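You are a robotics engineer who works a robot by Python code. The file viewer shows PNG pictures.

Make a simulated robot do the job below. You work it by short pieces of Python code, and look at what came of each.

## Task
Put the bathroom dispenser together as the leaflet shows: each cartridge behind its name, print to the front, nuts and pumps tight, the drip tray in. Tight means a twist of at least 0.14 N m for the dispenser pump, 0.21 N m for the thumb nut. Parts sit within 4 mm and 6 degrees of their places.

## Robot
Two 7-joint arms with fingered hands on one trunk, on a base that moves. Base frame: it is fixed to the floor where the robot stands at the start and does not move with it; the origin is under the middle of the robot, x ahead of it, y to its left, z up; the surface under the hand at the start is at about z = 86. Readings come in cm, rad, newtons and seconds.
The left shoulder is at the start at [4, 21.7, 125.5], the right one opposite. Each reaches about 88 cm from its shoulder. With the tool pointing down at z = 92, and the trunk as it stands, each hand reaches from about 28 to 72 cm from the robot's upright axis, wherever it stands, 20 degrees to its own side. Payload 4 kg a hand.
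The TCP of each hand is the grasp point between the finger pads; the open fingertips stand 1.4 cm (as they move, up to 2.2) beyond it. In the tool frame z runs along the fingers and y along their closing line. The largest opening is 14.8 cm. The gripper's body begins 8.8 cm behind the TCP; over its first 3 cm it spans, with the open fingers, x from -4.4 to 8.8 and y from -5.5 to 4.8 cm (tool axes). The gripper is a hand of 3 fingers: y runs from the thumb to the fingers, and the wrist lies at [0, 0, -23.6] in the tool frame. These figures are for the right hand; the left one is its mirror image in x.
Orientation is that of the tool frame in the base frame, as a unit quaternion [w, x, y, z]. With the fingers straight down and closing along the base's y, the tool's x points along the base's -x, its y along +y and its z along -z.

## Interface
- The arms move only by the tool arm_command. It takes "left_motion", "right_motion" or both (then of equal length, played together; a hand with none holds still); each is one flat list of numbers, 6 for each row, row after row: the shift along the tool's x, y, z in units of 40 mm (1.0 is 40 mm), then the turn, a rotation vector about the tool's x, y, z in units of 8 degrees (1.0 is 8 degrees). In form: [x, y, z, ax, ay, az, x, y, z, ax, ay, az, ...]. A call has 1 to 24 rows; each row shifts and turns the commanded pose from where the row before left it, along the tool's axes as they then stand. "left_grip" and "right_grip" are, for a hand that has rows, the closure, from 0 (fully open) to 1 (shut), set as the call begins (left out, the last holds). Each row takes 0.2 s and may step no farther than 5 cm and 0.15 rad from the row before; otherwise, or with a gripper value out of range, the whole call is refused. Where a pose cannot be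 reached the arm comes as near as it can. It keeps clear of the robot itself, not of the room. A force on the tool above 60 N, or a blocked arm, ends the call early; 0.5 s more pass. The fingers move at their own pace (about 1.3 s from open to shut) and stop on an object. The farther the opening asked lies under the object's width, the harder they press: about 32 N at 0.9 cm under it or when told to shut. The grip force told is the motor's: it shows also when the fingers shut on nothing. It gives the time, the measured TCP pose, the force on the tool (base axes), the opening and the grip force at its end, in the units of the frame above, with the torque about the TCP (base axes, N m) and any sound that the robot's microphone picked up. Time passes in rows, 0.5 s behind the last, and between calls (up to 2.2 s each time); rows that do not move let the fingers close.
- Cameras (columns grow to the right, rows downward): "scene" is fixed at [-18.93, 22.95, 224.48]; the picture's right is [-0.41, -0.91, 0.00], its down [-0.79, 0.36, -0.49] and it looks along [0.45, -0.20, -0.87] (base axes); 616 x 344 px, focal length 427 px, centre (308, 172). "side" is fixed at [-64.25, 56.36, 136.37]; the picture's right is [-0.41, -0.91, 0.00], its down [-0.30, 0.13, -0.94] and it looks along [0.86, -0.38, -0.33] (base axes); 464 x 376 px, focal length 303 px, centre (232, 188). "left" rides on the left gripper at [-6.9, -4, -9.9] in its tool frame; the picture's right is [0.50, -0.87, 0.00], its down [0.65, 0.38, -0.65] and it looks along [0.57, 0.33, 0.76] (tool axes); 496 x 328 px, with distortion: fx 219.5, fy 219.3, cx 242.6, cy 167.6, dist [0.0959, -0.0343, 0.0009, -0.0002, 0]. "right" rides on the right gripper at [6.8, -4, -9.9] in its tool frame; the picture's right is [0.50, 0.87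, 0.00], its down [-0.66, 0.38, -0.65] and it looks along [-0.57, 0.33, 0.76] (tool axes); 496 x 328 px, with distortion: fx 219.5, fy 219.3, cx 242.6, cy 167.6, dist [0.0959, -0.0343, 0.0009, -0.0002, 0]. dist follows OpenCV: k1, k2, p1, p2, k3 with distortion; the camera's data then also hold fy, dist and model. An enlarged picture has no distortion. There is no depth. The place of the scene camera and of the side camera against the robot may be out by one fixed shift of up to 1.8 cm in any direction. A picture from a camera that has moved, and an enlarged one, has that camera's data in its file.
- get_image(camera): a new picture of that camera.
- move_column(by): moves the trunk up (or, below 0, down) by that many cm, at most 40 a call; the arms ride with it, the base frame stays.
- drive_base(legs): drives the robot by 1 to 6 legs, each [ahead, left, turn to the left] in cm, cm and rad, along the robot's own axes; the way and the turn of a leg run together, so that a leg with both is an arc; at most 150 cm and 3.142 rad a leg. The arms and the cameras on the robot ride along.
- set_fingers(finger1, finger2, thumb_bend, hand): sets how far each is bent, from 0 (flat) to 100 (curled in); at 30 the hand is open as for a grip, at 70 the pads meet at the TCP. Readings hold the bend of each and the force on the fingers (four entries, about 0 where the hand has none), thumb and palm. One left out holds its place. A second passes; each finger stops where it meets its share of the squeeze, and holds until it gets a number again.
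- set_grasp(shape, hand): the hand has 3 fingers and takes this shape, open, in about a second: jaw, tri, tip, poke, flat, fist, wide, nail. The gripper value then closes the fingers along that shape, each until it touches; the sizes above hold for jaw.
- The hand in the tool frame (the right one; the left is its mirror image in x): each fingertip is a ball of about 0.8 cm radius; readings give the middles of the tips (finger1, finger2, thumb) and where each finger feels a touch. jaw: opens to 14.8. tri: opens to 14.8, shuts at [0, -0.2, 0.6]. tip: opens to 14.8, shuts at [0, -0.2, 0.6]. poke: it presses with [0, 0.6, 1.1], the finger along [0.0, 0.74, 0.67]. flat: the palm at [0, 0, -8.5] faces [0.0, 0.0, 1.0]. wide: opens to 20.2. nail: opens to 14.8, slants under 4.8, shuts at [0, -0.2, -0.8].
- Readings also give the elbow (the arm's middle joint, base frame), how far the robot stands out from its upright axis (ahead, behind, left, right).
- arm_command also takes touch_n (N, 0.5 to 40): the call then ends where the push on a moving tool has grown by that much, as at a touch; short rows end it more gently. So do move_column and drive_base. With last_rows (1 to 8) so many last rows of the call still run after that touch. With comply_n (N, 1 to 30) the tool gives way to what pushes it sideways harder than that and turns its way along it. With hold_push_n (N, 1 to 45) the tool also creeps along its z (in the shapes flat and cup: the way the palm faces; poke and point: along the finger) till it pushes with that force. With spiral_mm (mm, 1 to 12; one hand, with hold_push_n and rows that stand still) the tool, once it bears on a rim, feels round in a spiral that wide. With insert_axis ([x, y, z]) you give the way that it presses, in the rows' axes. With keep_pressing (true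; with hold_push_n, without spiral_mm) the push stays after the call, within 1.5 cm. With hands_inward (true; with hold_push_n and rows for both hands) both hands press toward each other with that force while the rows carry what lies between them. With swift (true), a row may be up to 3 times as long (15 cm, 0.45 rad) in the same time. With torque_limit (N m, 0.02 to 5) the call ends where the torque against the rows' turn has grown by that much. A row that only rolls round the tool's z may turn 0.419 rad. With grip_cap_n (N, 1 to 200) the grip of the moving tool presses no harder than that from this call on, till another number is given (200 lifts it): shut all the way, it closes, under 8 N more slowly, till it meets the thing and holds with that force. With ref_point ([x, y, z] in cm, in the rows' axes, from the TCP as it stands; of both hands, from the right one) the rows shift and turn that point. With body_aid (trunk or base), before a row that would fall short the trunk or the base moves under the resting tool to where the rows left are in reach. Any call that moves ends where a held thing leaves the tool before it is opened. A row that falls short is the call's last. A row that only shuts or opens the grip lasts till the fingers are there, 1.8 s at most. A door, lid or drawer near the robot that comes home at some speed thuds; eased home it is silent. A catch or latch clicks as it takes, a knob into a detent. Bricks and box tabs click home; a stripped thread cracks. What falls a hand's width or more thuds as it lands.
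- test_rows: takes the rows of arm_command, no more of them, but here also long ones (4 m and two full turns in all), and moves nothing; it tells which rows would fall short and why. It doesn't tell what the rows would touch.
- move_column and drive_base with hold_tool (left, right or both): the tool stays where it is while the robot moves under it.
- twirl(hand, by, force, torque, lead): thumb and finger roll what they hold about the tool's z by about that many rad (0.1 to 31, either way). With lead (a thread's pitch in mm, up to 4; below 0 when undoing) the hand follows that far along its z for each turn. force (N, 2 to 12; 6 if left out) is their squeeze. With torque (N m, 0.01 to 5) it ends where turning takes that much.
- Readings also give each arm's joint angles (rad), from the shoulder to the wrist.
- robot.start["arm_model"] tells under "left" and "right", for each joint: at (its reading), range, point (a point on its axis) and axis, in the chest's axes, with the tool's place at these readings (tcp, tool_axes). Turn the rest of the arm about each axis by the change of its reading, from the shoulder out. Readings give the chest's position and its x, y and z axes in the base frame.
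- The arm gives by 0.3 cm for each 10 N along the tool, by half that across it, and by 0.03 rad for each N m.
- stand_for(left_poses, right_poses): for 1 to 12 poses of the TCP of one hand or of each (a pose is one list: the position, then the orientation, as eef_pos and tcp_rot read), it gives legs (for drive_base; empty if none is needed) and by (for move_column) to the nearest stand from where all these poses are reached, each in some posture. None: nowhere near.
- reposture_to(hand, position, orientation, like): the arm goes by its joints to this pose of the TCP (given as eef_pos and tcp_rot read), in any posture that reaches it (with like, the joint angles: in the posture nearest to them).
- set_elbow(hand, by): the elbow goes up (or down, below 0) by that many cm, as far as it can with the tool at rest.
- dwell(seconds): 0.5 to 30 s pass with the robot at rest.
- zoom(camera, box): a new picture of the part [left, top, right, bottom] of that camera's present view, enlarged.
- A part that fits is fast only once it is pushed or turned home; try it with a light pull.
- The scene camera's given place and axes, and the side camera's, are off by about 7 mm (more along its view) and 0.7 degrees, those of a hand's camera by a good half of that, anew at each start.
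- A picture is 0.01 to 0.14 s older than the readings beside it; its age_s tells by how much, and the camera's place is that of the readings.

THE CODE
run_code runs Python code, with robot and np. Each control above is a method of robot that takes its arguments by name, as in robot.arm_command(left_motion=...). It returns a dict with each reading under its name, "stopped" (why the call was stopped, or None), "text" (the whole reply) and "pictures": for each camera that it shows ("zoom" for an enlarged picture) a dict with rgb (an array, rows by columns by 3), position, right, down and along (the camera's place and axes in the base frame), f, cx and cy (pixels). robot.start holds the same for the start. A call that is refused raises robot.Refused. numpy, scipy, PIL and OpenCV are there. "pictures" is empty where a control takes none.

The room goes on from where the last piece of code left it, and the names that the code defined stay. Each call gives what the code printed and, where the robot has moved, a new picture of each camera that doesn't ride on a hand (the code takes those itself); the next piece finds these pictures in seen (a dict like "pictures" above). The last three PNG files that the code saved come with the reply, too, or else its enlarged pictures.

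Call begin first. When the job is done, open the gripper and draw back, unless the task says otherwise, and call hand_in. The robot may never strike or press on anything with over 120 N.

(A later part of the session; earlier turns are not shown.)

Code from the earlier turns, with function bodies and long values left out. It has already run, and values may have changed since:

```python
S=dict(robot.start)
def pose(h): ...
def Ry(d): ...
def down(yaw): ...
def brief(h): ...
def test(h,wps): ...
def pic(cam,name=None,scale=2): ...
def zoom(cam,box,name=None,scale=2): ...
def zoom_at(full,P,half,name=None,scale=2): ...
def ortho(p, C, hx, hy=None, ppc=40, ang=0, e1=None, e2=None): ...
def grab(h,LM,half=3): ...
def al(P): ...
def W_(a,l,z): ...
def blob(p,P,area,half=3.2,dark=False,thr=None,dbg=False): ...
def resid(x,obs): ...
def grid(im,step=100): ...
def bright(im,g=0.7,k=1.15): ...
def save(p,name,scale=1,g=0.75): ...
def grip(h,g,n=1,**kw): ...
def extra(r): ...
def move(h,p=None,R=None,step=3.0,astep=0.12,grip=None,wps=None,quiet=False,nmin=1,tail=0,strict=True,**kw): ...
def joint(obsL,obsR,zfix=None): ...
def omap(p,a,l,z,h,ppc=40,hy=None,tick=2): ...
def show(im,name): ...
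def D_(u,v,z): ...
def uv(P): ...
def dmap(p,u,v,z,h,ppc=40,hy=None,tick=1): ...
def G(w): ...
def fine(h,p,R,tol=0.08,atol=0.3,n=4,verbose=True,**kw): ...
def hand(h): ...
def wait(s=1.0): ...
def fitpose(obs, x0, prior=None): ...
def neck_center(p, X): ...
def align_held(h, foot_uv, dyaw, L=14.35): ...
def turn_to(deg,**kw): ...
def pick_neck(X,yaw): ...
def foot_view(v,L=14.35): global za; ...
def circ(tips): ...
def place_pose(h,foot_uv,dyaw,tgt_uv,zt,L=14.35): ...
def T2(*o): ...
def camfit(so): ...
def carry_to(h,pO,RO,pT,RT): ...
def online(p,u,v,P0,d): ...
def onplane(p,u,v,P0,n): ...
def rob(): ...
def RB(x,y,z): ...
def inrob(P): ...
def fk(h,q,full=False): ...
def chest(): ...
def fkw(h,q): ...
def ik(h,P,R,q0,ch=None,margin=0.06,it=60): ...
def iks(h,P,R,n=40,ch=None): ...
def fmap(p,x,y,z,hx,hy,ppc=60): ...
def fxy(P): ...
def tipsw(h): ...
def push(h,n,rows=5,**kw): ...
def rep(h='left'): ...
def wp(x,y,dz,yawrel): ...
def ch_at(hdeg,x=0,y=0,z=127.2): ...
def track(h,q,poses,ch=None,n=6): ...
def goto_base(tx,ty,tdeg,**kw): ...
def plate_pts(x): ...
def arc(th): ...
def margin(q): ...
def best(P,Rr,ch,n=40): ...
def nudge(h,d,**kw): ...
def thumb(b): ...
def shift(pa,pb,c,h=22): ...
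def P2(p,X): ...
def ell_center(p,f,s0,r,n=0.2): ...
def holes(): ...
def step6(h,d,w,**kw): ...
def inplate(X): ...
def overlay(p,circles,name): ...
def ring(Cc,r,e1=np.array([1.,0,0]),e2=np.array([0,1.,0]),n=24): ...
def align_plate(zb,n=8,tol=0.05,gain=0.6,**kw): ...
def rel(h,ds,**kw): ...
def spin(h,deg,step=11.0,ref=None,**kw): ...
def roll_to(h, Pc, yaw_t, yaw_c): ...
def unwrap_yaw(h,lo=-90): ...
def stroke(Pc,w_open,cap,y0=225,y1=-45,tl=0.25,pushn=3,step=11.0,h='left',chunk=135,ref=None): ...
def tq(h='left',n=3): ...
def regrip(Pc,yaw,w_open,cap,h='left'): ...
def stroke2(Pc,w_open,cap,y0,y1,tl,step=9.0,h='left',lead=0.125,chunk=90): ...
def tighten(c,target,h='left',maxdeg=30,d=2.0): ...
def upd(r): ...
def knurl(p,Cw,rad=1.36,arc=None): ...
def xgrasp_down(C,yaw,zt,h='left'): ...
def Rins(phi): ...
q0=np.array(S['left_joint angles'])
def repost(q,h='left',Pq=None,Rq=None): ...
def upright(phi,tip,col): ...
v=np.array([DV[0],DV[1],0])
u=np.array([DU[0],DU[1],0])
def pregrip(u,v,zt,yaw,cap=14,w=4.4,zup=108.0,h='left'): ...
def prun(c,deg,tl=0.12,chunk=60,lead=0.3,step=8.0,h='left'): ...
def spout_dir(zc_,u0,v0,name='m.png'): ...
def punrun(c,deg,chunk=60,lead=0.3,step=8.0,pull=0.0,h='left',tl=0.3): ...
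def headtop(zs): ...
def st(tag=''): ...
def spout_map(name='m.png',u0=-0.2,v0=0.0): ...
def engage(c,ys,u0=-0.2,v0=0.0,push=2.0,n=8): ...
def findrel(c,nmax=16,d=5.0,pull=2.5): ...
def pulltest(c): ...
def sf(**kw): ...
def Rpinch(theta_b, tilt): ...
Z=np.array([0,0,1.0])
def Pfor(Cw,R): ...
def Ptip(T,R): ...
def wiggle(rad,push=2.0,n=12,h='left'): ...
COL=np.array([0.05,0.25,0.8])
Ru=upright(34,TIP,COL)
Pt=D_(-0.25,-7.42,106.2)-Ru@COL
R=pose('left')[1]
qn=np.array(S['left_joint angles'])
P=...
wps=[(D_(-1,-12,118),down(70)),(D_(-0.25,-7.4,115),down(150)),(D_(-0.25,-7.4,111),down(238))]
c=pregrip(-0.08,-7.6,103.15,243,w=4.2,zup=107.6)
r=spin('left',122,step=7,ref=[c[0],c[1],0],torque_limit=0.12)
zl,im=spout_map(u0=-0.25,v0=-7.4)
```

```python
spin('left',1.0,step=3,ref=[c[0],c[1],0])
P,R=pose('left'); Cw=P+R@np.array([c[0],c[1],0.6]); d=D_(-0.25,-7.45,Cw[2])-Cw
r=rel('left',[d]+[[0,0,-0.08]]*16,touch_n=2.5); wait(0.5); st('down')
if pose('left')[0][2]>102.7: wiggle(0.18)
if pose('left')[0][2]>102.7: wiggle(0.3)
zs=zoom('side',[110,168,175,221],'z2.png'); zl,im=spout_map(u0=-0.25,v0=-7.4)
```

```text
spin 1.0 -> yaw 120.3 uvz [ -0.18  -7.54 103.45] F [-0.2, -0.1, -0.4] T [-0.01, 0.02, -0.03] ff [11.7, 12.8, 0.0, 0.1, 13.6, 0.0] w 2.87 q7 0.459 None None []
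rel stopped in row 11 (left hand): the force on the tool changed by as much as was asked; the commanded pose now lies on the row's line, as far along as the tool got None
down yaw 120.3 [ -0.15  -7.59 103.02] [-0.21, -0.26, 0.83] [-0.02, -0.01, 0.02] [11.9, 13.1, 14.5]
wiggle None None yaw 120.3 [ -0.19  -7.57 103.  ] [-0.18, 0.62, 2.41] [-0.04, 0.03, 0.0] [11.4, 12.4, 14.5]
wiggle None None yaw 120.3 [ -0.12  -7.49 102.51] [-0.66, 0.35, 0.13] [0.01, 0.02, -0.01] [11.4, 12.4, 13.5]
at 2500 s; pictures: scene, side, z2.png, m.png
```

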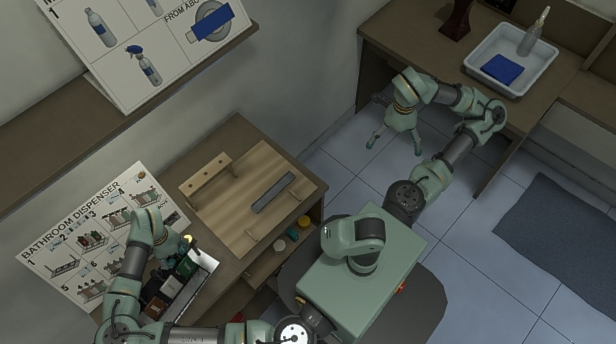

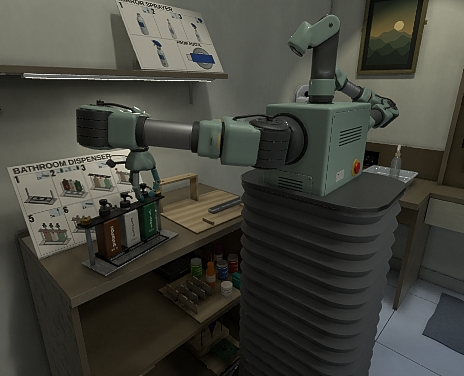

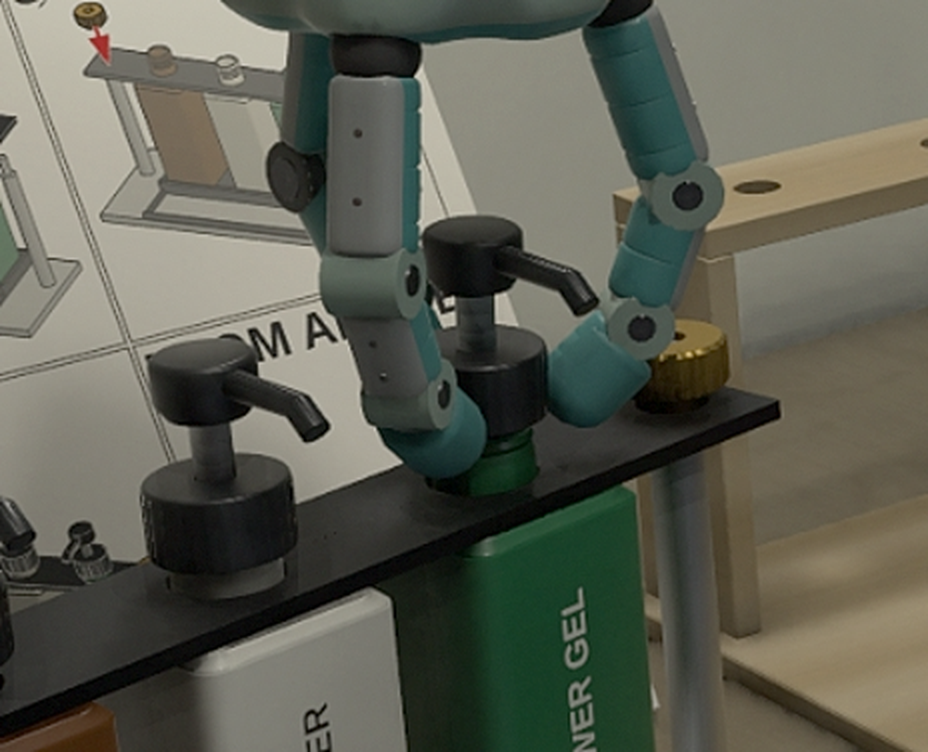

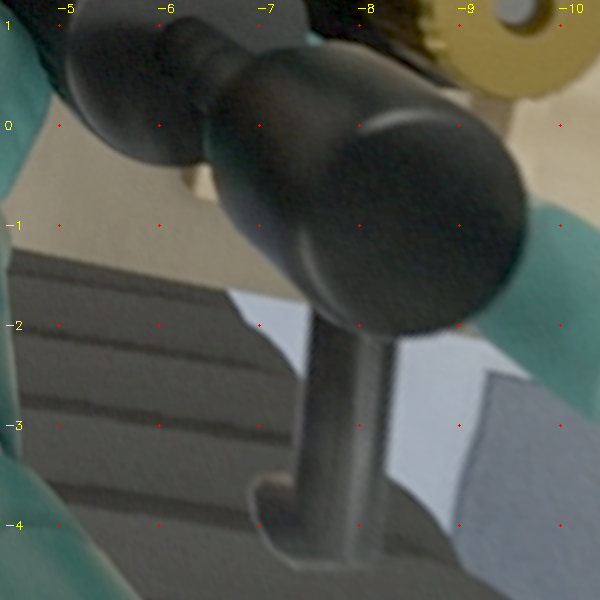

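```python
r=push('left',2.5,rows=8); st('push')
zl,im=spout_map(u0=-0.25,v0=-7.4)
c,rad=circ(S['left_fingertips'])
r=robot.arm_command(left_motion=[0,0,0,0,0,5/8.]+[0.0]*18,ref_point=[float(c[0]),float(c[1]),0.0]); upd(r); st('cw')
held=pulltest(c); print(held)
zs=zoom('side',[110,168,175,221],'z2.png')
```

```text
push yaw 120.3 [ -0.09  -7.46 102.33] [-1.5, -0.2, 1.98] [-0.04, 0.07, 0.02] [12.4, 13.4, 13.5]
cw yaw 115.4 [ -0.08  -7.45 102.33] [-1.91, -0.41, 2.2] [-0.05, 0.07, 0.02] [12.3, 13.6, 13.4]
holds yaw 115.4 [ -0.13  -7.4  102.4 ] [-2.63, -0.42, -3.25] [-0.05, 0.1, 0.03] [12.0, 13.2, 12.1]
True
at 2506 s; pictures: scene, side, m.png, z2.png
```

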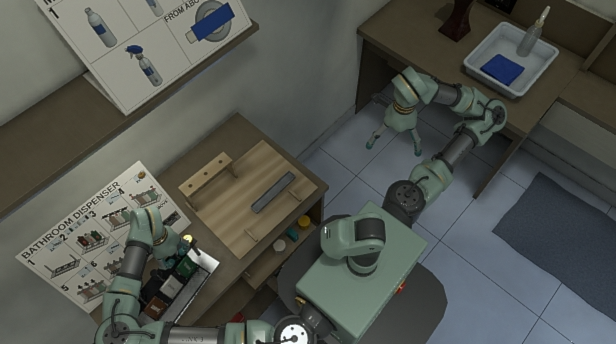

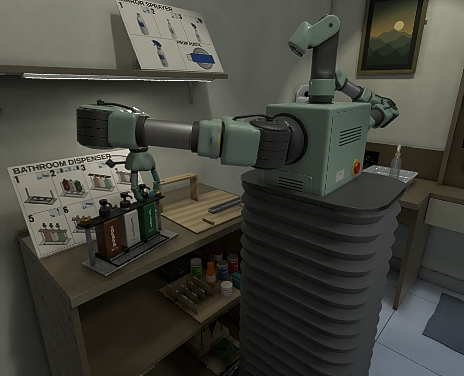

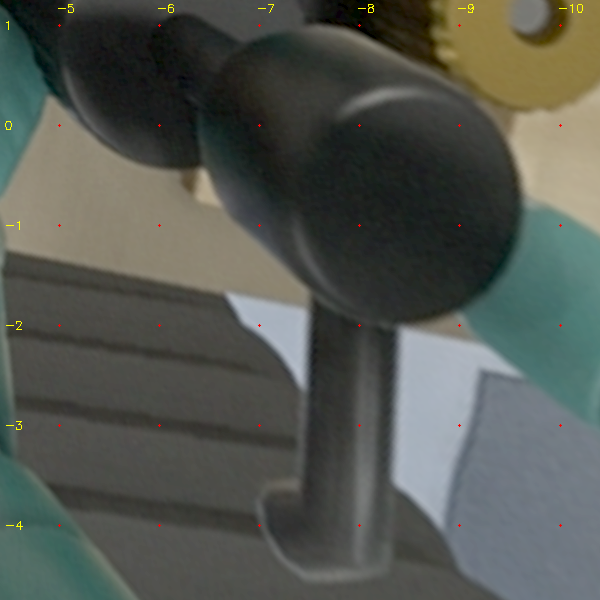

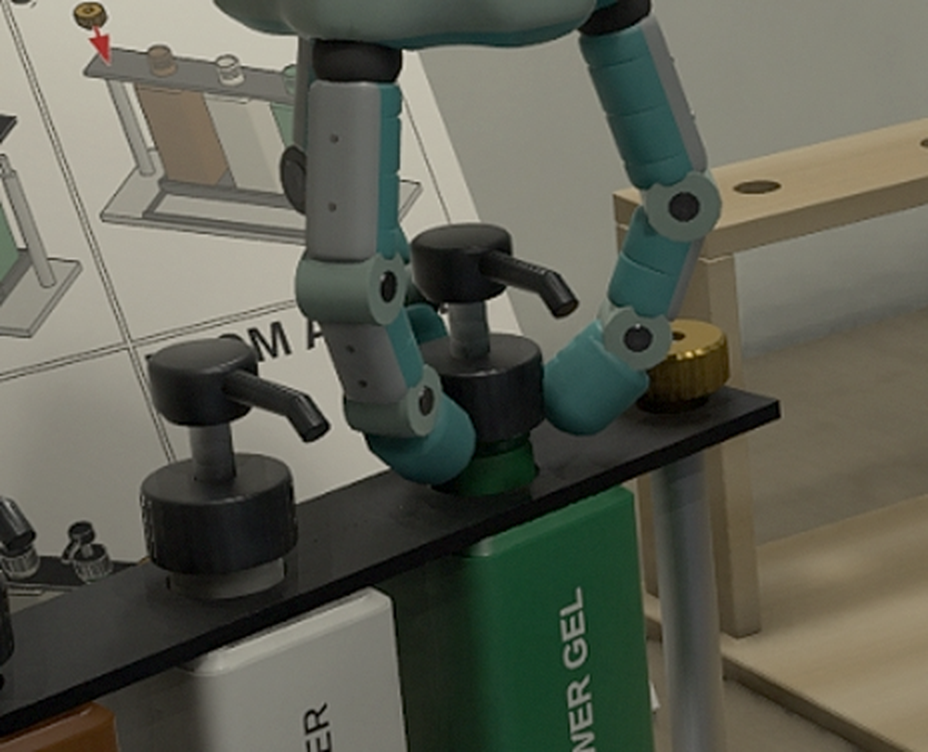

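```python
r=rel('left',[-Z*0.08-u*0.08,[0,0,0]]); wait(0.5); st()
ok=prun(c,111,tl=0.10,chunk=37); assert ok
zs=zoom('side',[110,168,175,221],'z1.png')
c=pregrip(-0.25,-7.42,102.5,243,w=4.1,zup=107.8)
zl=zoom('left',[150,70,370,270],'z2.png')
ok=prun(c,239,tl=0.10,chunk=48)
zs=zoom('side',[110,168,175,221],'z3.png')
```

```text
rel None None
 yaw 115.4 [ -0.16  -7.41 102.39] [-1.77, 0.76, -2.78] [-0.06, 0.06, 0.02] [11.6, 12.5, 13.2]
  yaw 78.3 uvz [ -0.29  -7.49 102.32] F [-0.5, 0.2, -0.9] T [-0.01, 0.06, 0.02] ff [11.7, 13.3, 13.7] q7 -0.234 None None []
  yaw 41.0 uvz [ -0.17  -7.35 102.26] F [-1.2, 0.3, 0.4] T [0.07, 0.09, -0.01] ff [11.1, 13.0, 13.1] q7 -0.873 None None []
  yaw 4.4 uvz [ -0.17  -7.39 102.23] F [-1.0, 1.0, 0.3] T [0.09, 0.04, 0.02] ff [11.0, 12.3, 12.9] q7 -1.489 None None []
rel None None
gripped [ -0.32  -7.41 102.49] yaw -116.5 F [-0.01, 0.92, -0.13] T [-0.02, 0.01, 0.0] ff [11.9, 11.7, 0.1, 0.0, 11.1, 0.0] c [-0.05  0.01  0.5 ] 2.13 centre [ -0.36  -7.44 101.89]
  yaw -164.5 uvz [ -0.38  -7.25 102.49] F [-0.4, 0.8, -0.6] T [0.01, 0.02, 0.02] ff [11.7, 11.8, 11.4] q7 1.737 None None []
  yaw 147.7 uvz [ -0.34  -7.43 102.45] F [0.0, -0.1, -0.6] T [-0.01, -0.01, 0.04] ff [12.6, 10.9, 11.8] q7 0.939 None None []
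  yaw 99.6 uvz [ -0.4   -7.44 102.37] F [0.2, -0.3, 0.4] T [-0.02, -0.02, 0.03] ff [12.9, 11.5, 11.9] q7 0.14 None None []
  yaw 51.2 uvz [ -0.45  -7.43 102.36] F [0.5, 0.7, 0.8] T [0.04, 0.01, 0.0] ff [12.9, 11.8, 11.3] q7 -0.681 None None []
  yaw 4.2 uvz [ -0.32  -7.45 102.39] F [-0.6, 0.0, -0.1] T [0.03, 0.02, 0.08] ff [13.2, 11.7, 11.8] q7 -1.48 None None []
at 2541 s; pictures: scene, side, z1.png, z2.png, z3.png
```

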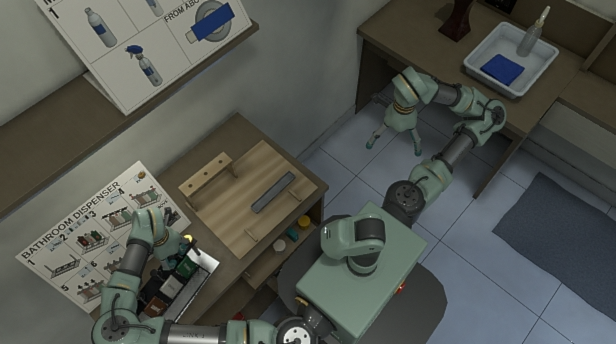

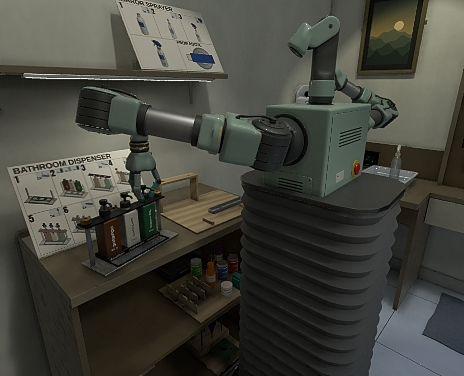

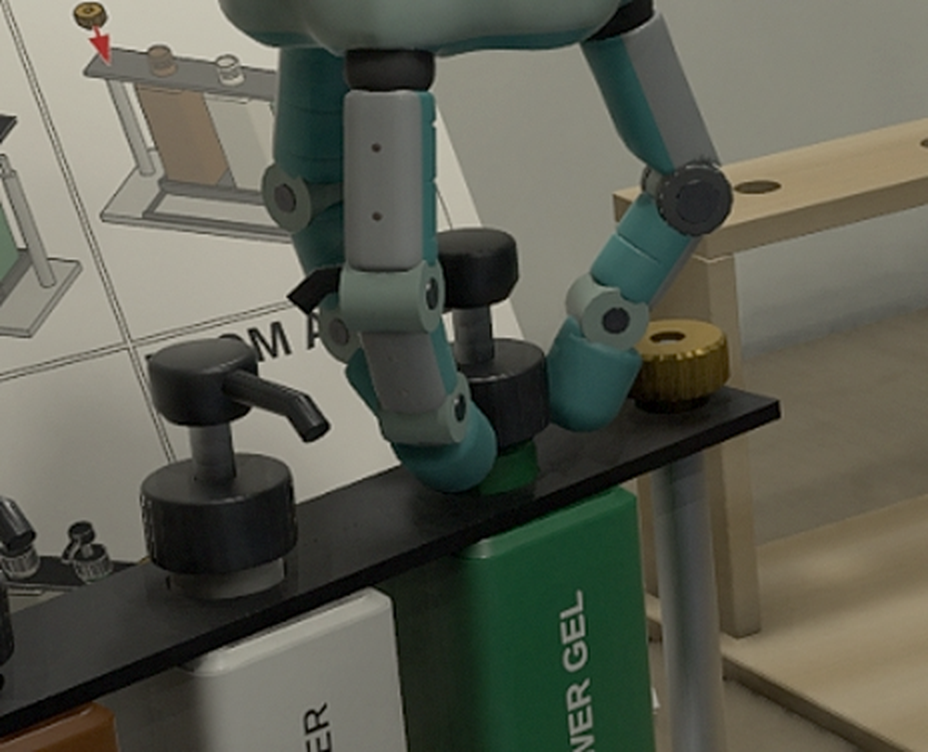

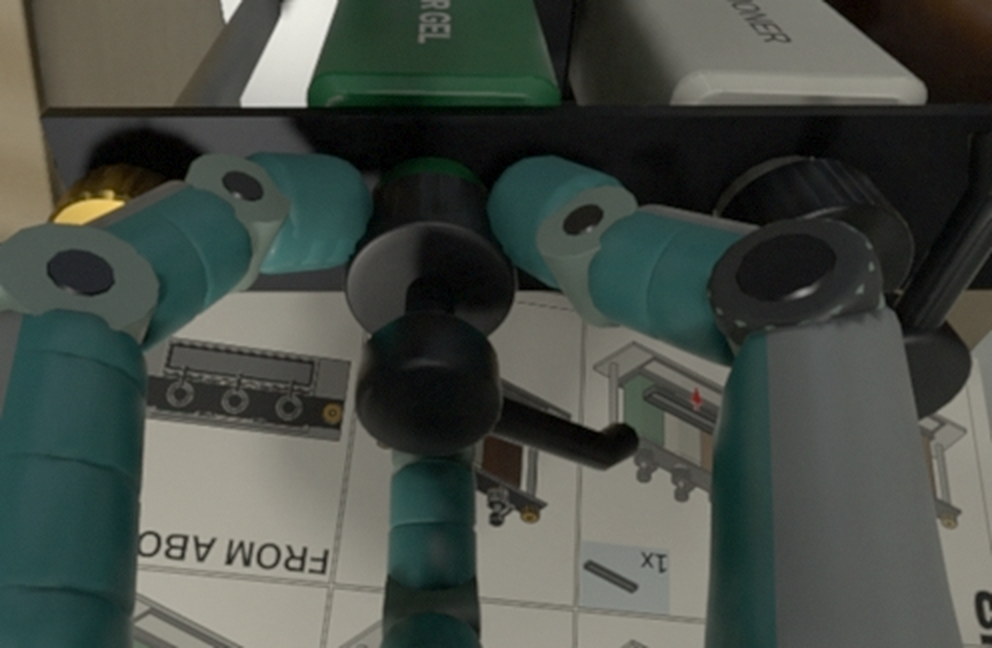

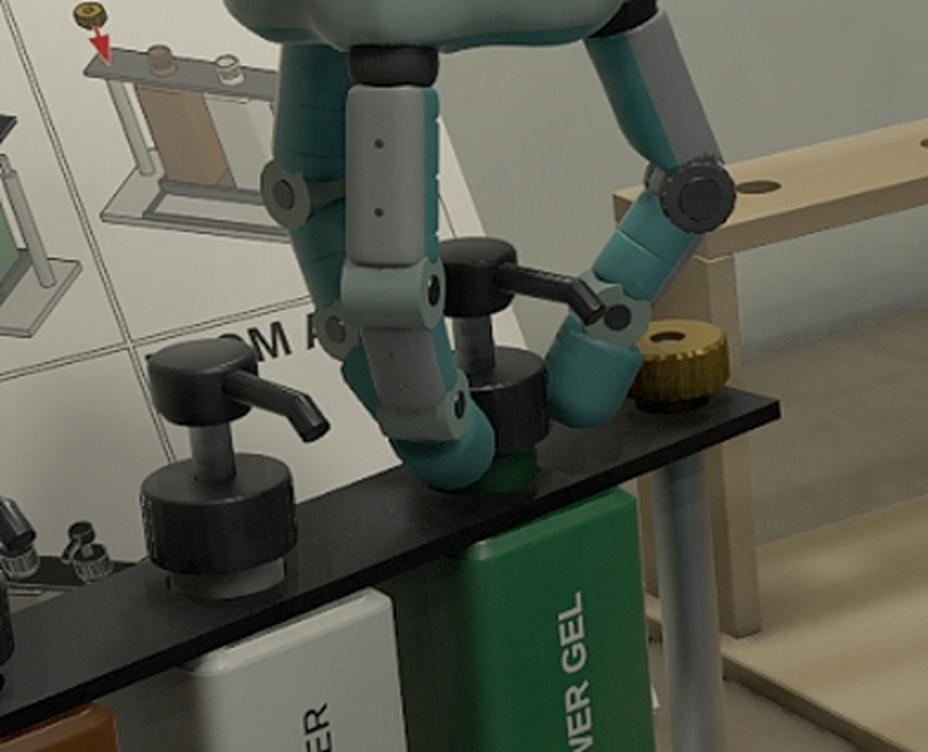

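```python
c=pregrip(-0.3,-7.42,102.25,243,w=4.1,zup=107.6)
ok=prun(c,239,tl=0.10,chunk=48); assert ok
zl=zoom('left',[150,70,370,270],'z2.png')
c=pregrip(-0.3,-7.42,102.05,243,w=4.1,zup=107.6,cap=21)
ok=prun(c,90,tl=0.10,chunk=30,step=6)
if ok: ok=prun(c,45,tl=0.08,chunk=22.5,step=2.5)
print(tq())
zl,im=spout_map(u0=-0.25,v0=-7.4)
zs=zoom('side',[110,168,175,221],'z3.png')
```

```text
rel None None
gripped [ -0.46  -7.4  102.14] yaw -117.2 F [-1.64, 0.73, 0.13] T [0.01, 0.02, 0.03] ff [8.2, 9.2, 0.0, 0.1, 10.6, 0.0] c [0.03 0.06 0.52] 2.1 centre [ -0.4   -7.44 101.54]
  yaw -165.3 uvz [ -0.19  -7.41 102.15] F [-1.6, 1.0, 0.4] T [0.03, 0.03, 0.04] ff [12.1, 12.0, 14.5] q7 1.752 None None []
  yaw 146.8 uvz [ -0.31  -7.32 102.19] F [0.0, 0.8, 1.7] T [0.02, 0.06, 0.04] ff [11.9, 12.7, 14.3] q7 0.948 None None []
  yaw 99.1 uvz [ -0.25  -7.45 102.06] F [-0.5, 1.4, -1.3] T [0.04, 0.01, 0.04] ff [13.2, 13.0, 12.7] q7 0.14 None None []
  yaw 50.8 uvz [ -0.12  -7.63 102.04] F [-0.5, 0.6, 1.2] T [0.03, 0.02, 0.02] ff [12.4, 14.0, 13.0] q7 -0.675 None None []
  yaw 3.8 uvz [ -0.13  -7.6  101.96] F [-1.3, 0.2, -0.6] T [0.01, 0.0, 0.03] ff [12.3, 13.9, 13.2] q7 -1.482 None None []
rel None None
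gripped [ -0.35  -7.33 101.75] yaw -117.1 F [-1.86, 0.24, 0.01] T [0.01, 0.06, 0.02] ff [15.1, 15.8, 0.0, 0.2, 18.0, 0.0] c [-0.02  0.14  0.58] 2.03 centre [ -0.3   -7.45 101.15]
  yaw -147.1 uvz [ -0.29  -7.3  101.73] F [-3.3, 1.2, -0.2] T [0.03, 0.03, 0.07] ff [18.1, 17.5, 20.1] q7 2.079 None None []
  yaw -177.0 uvz [ -0.07  -7.38 101.82] F [-2.0, 0.1, -0.6] T [0.01, 0.04, 0.03] ff [18.7, 18.8, 19.5] q7 1.573 None None []
  yaw 152.9 uvz [ -0.05  -7.39 101.8 ] F [-1.7, 1.4, -0.1] T [0.02, 0.02, 0.03] ff [18.0, 19.2, 20.0] q7 1.066 None None []
  yaw 130.8 uvz [ -0.1   -7.41 101.82] F [-2.7, 2.7, 0.0] T [0.06, 0.0, 0.06] ff [18.2, 20.5, 20.2] q7 0.688 None None []
  yaw 117.6 uvz [ -0.12  -7.41 101.8 ] F [-2.3, 1.8, 0.0] T [0.04, 0.0, 0.18] ff [18.3, 21.1, 20.6] q7 0.468 stopped in row 7 (left hand): the torque grew by the amount asked; the commanded pose is now the measured one None ['stopped in row 7 (left hand): the torque grew by the amount asked; the commanded pose is now the measured one']
0.22
at 2600 s; pictures: scene, side, z2.png, m.png, z3.png
```

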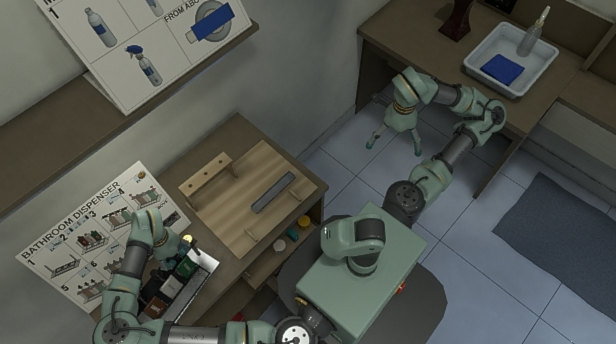

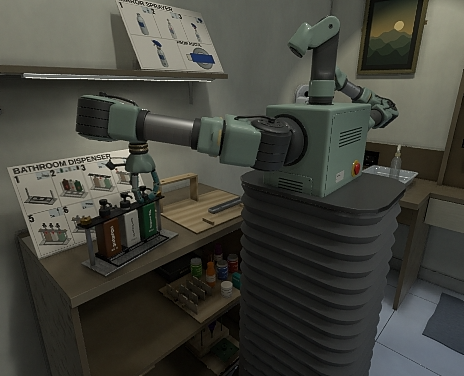

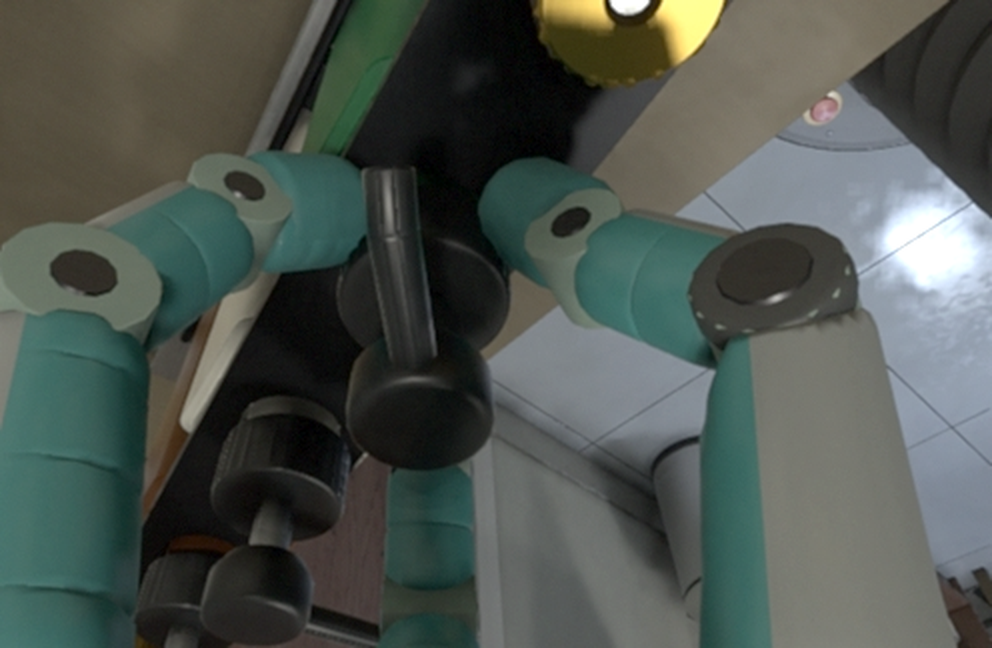

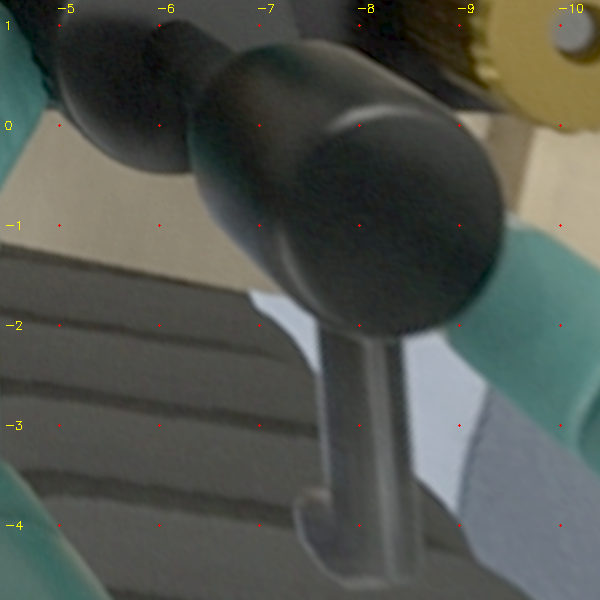

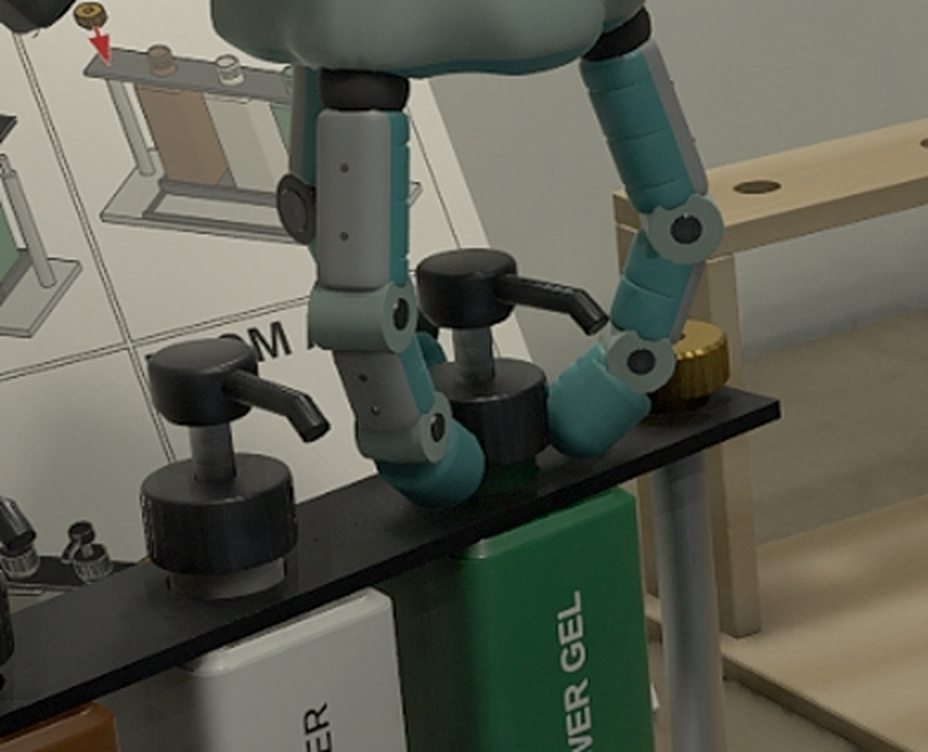

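```python
res=tighten(c,0.27,maxdeg=3,d=1.5); print(res, tq(n=6))
grip('left',G(4.1),2); brief('left')
r=rel('left',[[0,0,1.0]]*8,touch_n=3)
zs=zoom('side',[70,180,170,261],'z1.png')
zl=zoom('left',[150,70,370,270]); show(dmap(zl,-1.7,-7.4,104.6,3.5,ppc=100),'m2.png')
```

```text
yaw 116.2 T 0.210 F [-1.72, -0.44, 0.07] ff [19.3, 21.6, 20.3] dtips [0. 0. 0.] z 101.79 None
  yaw 114.7 T 0.245 F [-1.15, 0.86, 0.1] ff [19.1, 20.7, 20.5] dtips [0. 0. 0.] z 101.8 None
('more', [0.21000000000000002, 0.245]) 0.24666666666666667
left t 2608.0 p [ 34.73  44.25 101.92] yaw 114.1 tilt 0.4 F [1.0, 0.7, -0.5] T [0.01, 0.0, 0.01] w 4.03 ff 0.0 q [1.815, 0.782, -1.902, 1.758, -1.929, 1.663, 0.412] elb [8.84, 54.38, 130.4] stop None
rel None None
at 2612 s; pictures: scene, side, z1.png, m2.png
```

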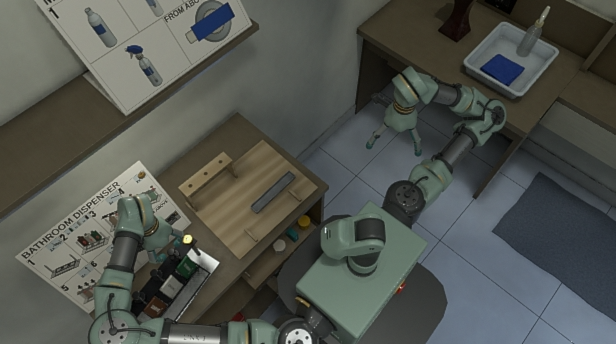

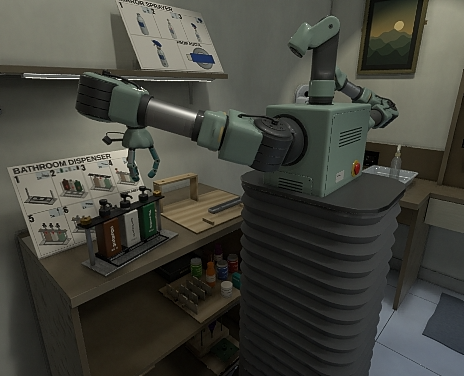

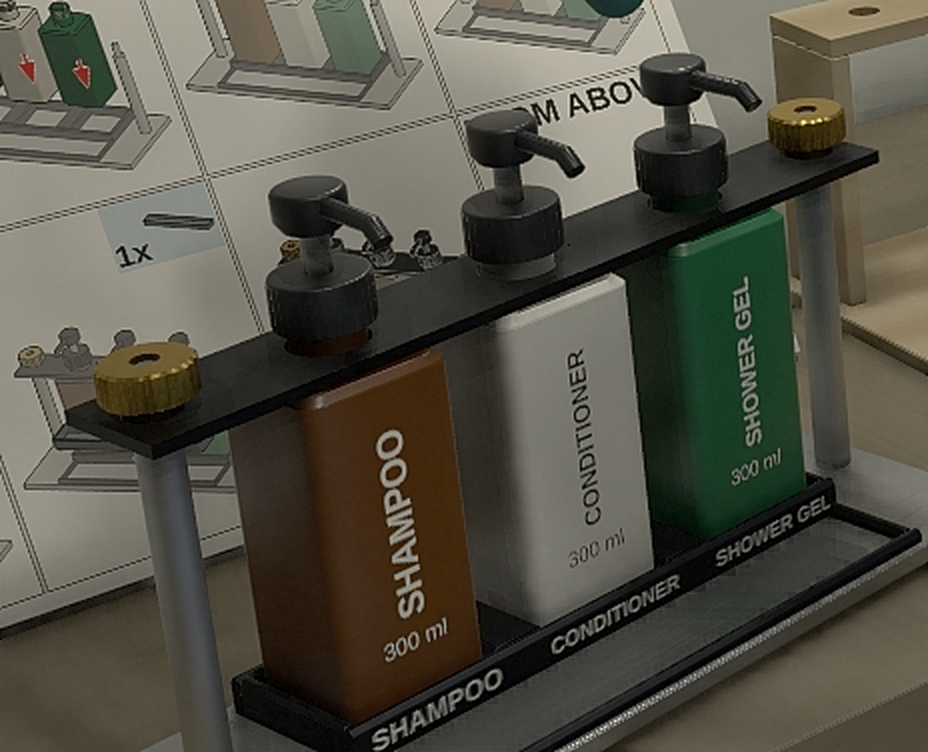

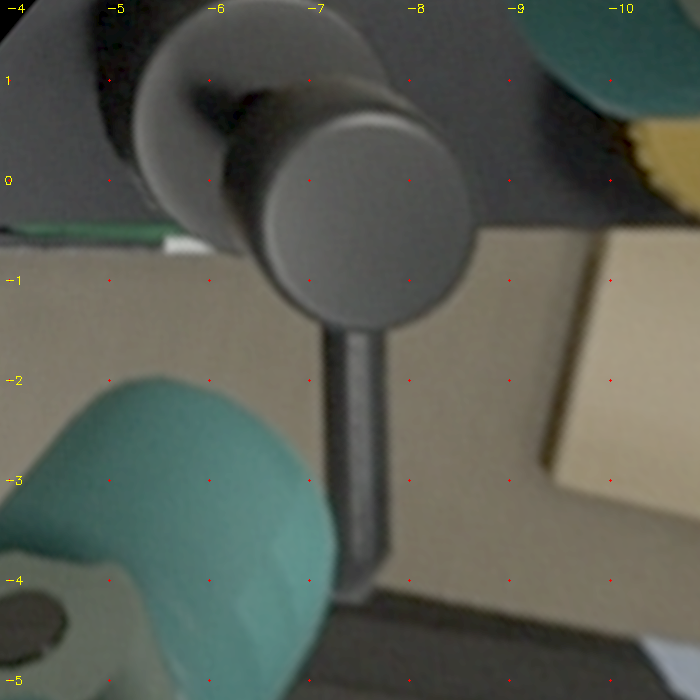

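```python
grip('left',0.0,2,grip_cap_n=30)
wps=[(D_(-2,-7,113),down(115)),(D_(-12,-3,113),down(200)),(D_(-13,0,104),down(244))]
print(test('left',wps)['text'])
r=move('left',wps=wps,step=2.0,astep=0.14)
pl=pic('left','l.png')
zl=zoom_at(pl,D_(-5,0,87),9)
show(dmap(zl,-5,0,87.3,13,ppc=45,hy=5),'m.png')
zs=zoom('side',[10,150,150,264],'z1.png')
```

```text
every row is in reach
left fingertips at the last pose, as now bent (base frame): [[20.4, 34.8, 103.4], [26.6, 47.6, 103.6], [12.5, 46.6, 103.4]]
left t 2617.7 p [ 19.73  43.16 103.91] yaw -115.8 tilt 0.4 F [0.1, 0.1, -0.2] T [0.01, -0.01, -0.02] w 14.67 ff 0.0 q [1.775, 1.169, -1.705, 2.279, -2.087, 1.89, 2.749] elb [-4.31, 57.65, 127.76] stop None
at 2618 s; pictures: scene, side, l.png, m.png, z1.png
```

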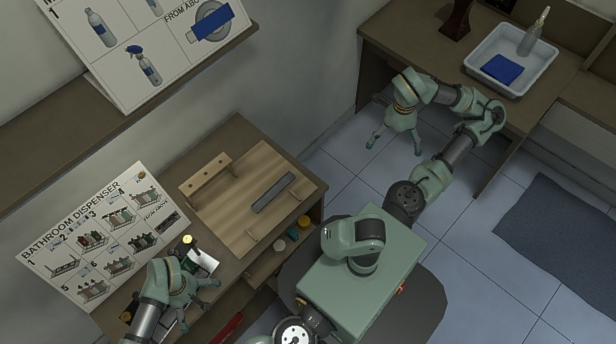

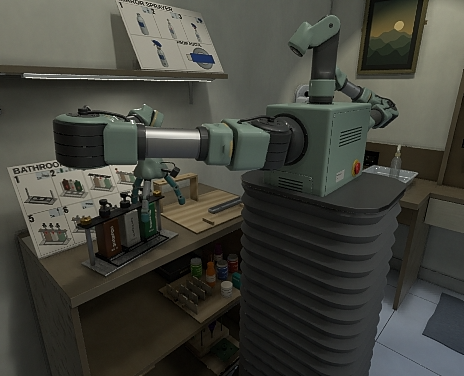

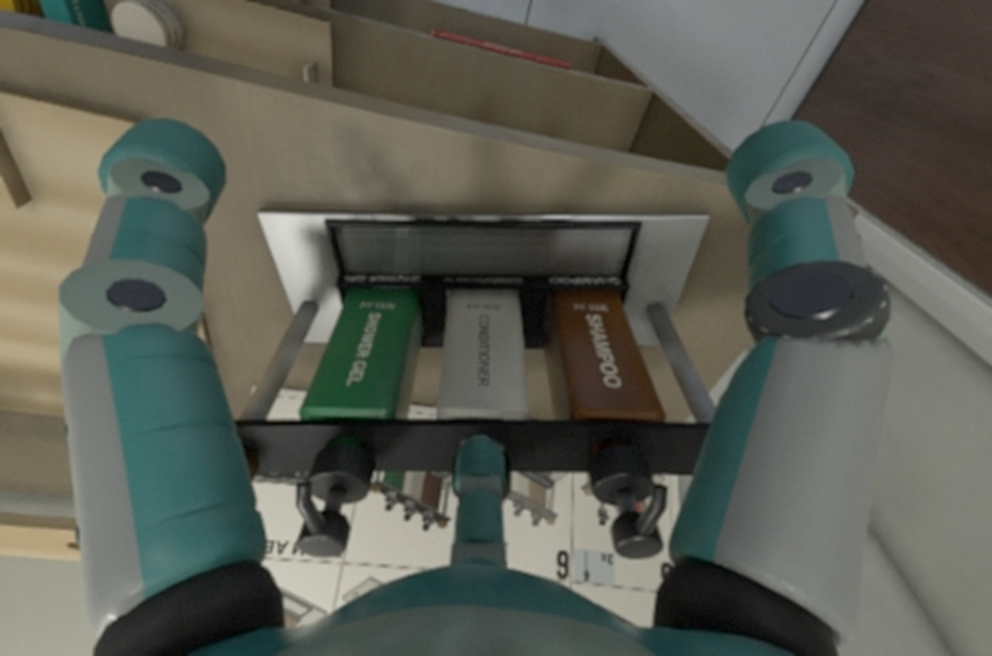

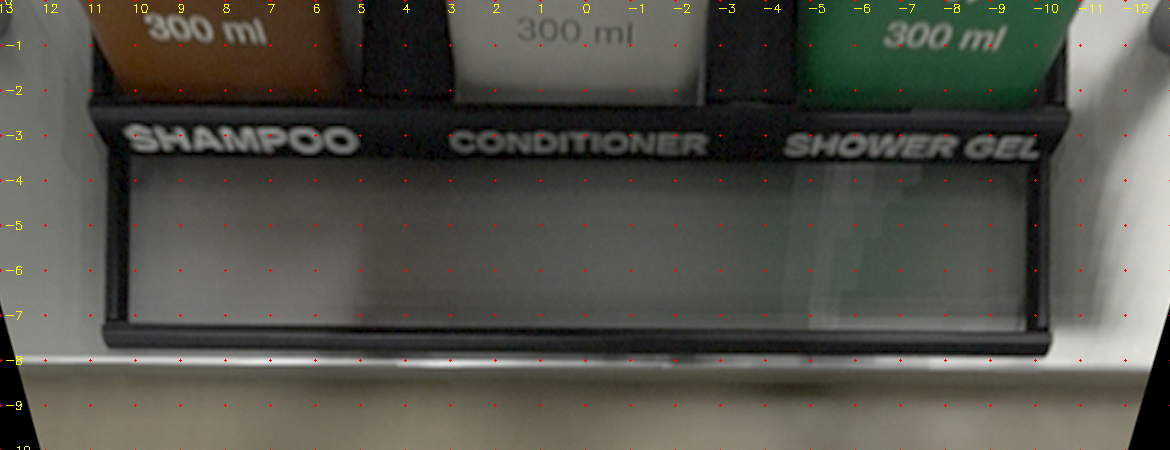

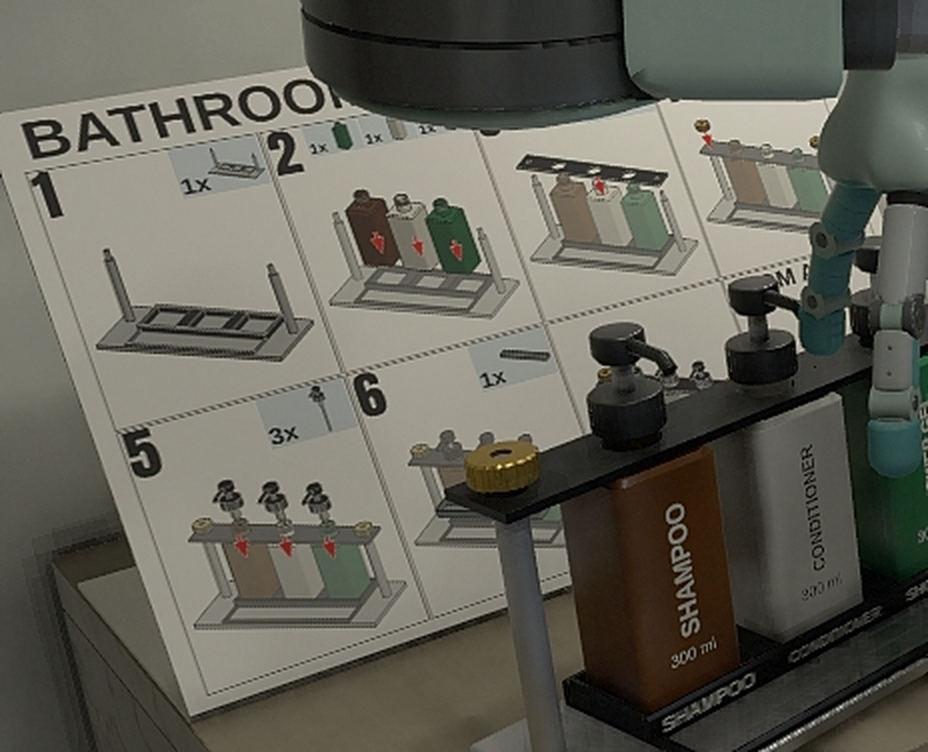

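```python
zrec=zl
wps=[(D_(-13,-3,110),down(200)),(W_(42,12,110),down(100)),(W_(45,-3,108),down(10)),(W_(46,-11,102),down(-68))]
print(test('left',wps)['text'])
r=move('left',wps=wps,step=2.0,astep=0.14)
pl=pic('left','l.png')
zl=zoom_at(pl,W_(48,-11,87.5),11)
show(omap(zl,48,-11,88.3,12,ppc=45,hy=5,tick=1),'m.png')
zs=zoom('side',[195,180,255,230],'z1.png')
```

```text
every row is in reach
left fingertips at the last pose, as now bent (base frame): [[53.2, 1.8, 101.5], [47.9, 14.9, 101.5], [39.2, 3.8, 101.5]]
left t 2627.1 p [ 46.79   6.87 102.02] yaw -68.0 tilt 0.3 F [-0.2, -0.8, -0.4] T [-0.01, -0.01, 0.0] w 14.67 ff 0.1 q [1.827, -0.161, -1.88, 1.372, -1.693, 1.534, -2.203] elb [29.62, 27.89, 132.38] stop None
at 2627 s; pictures: scene, side, l.png, m.png, z1.png
```

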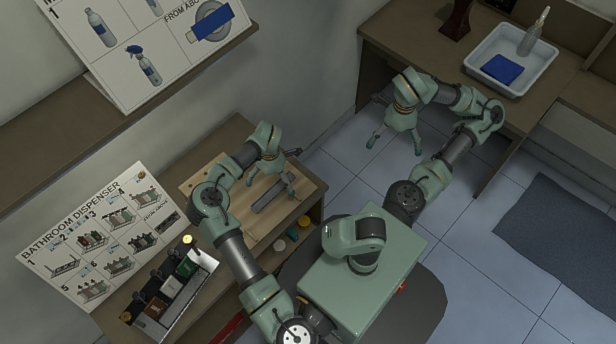

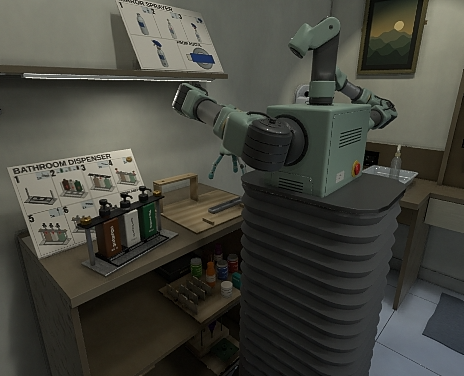

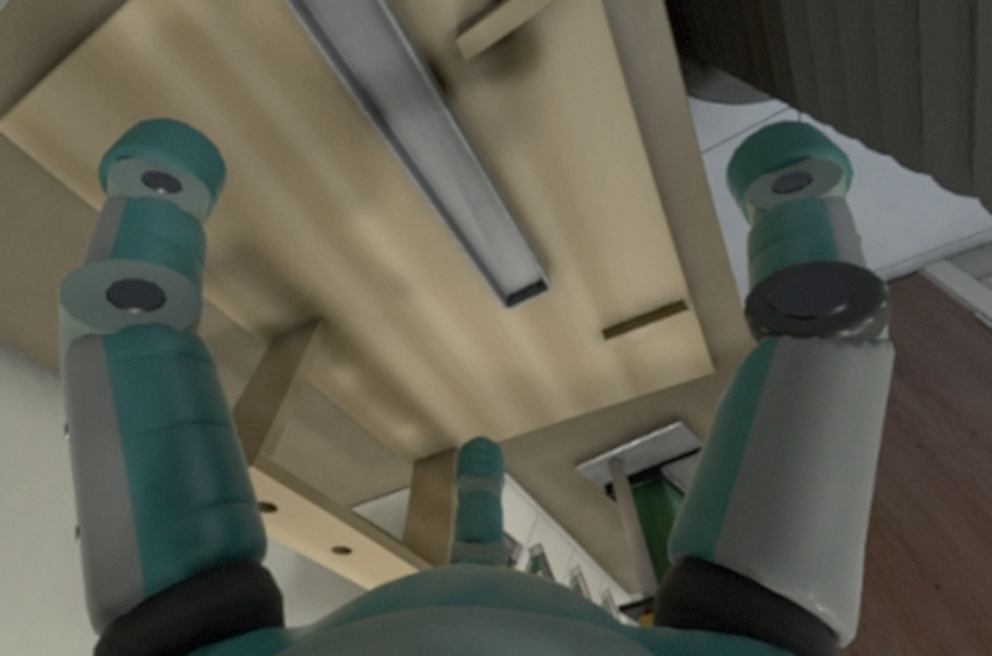

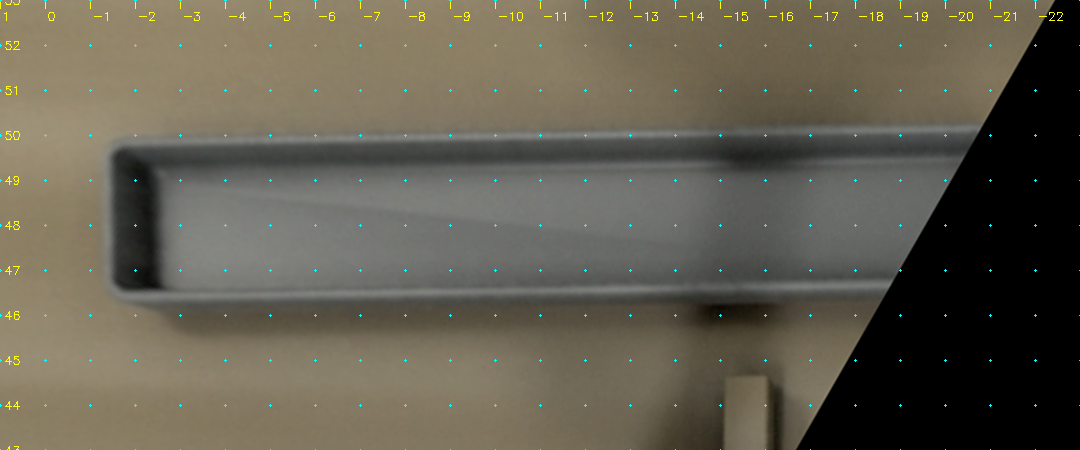

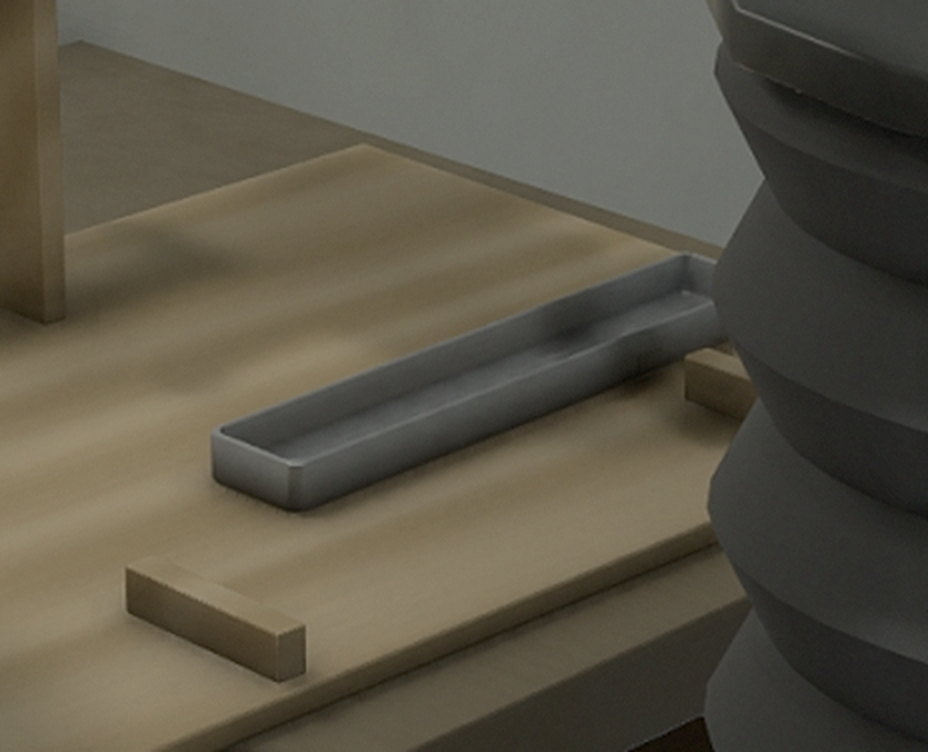

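```python
p=pic('left','l.png')
print(pose('left'))
```

```text
(array([ 46.79,   6.87, 102.02]), array([[-0.375,  0.927, -0.002],
       [ 0.927,  0.375,  0.004],
       [ 0.004, -0.001, -1.   ]]))
at 2627 s; pictures: l.png
```

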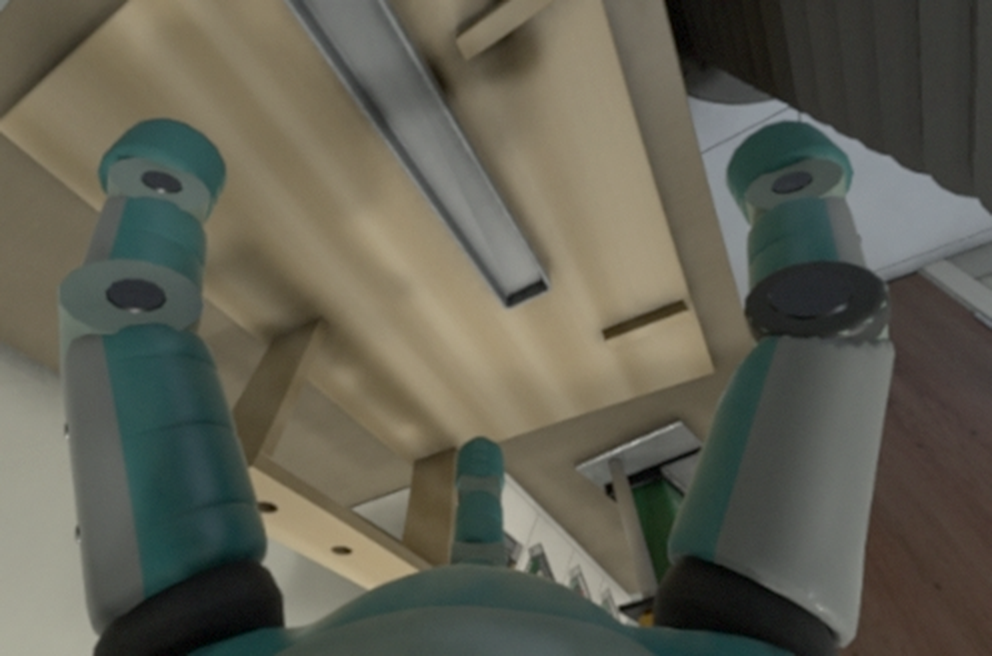

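```python
ps=pic('scene','s.png'); pd=pic('side','d.png')
z=zoom_at(ps,W_(64,28,98),14,'z.png')
```

```text
at 2627 s; pictures: s.png, d.png, z.png
```

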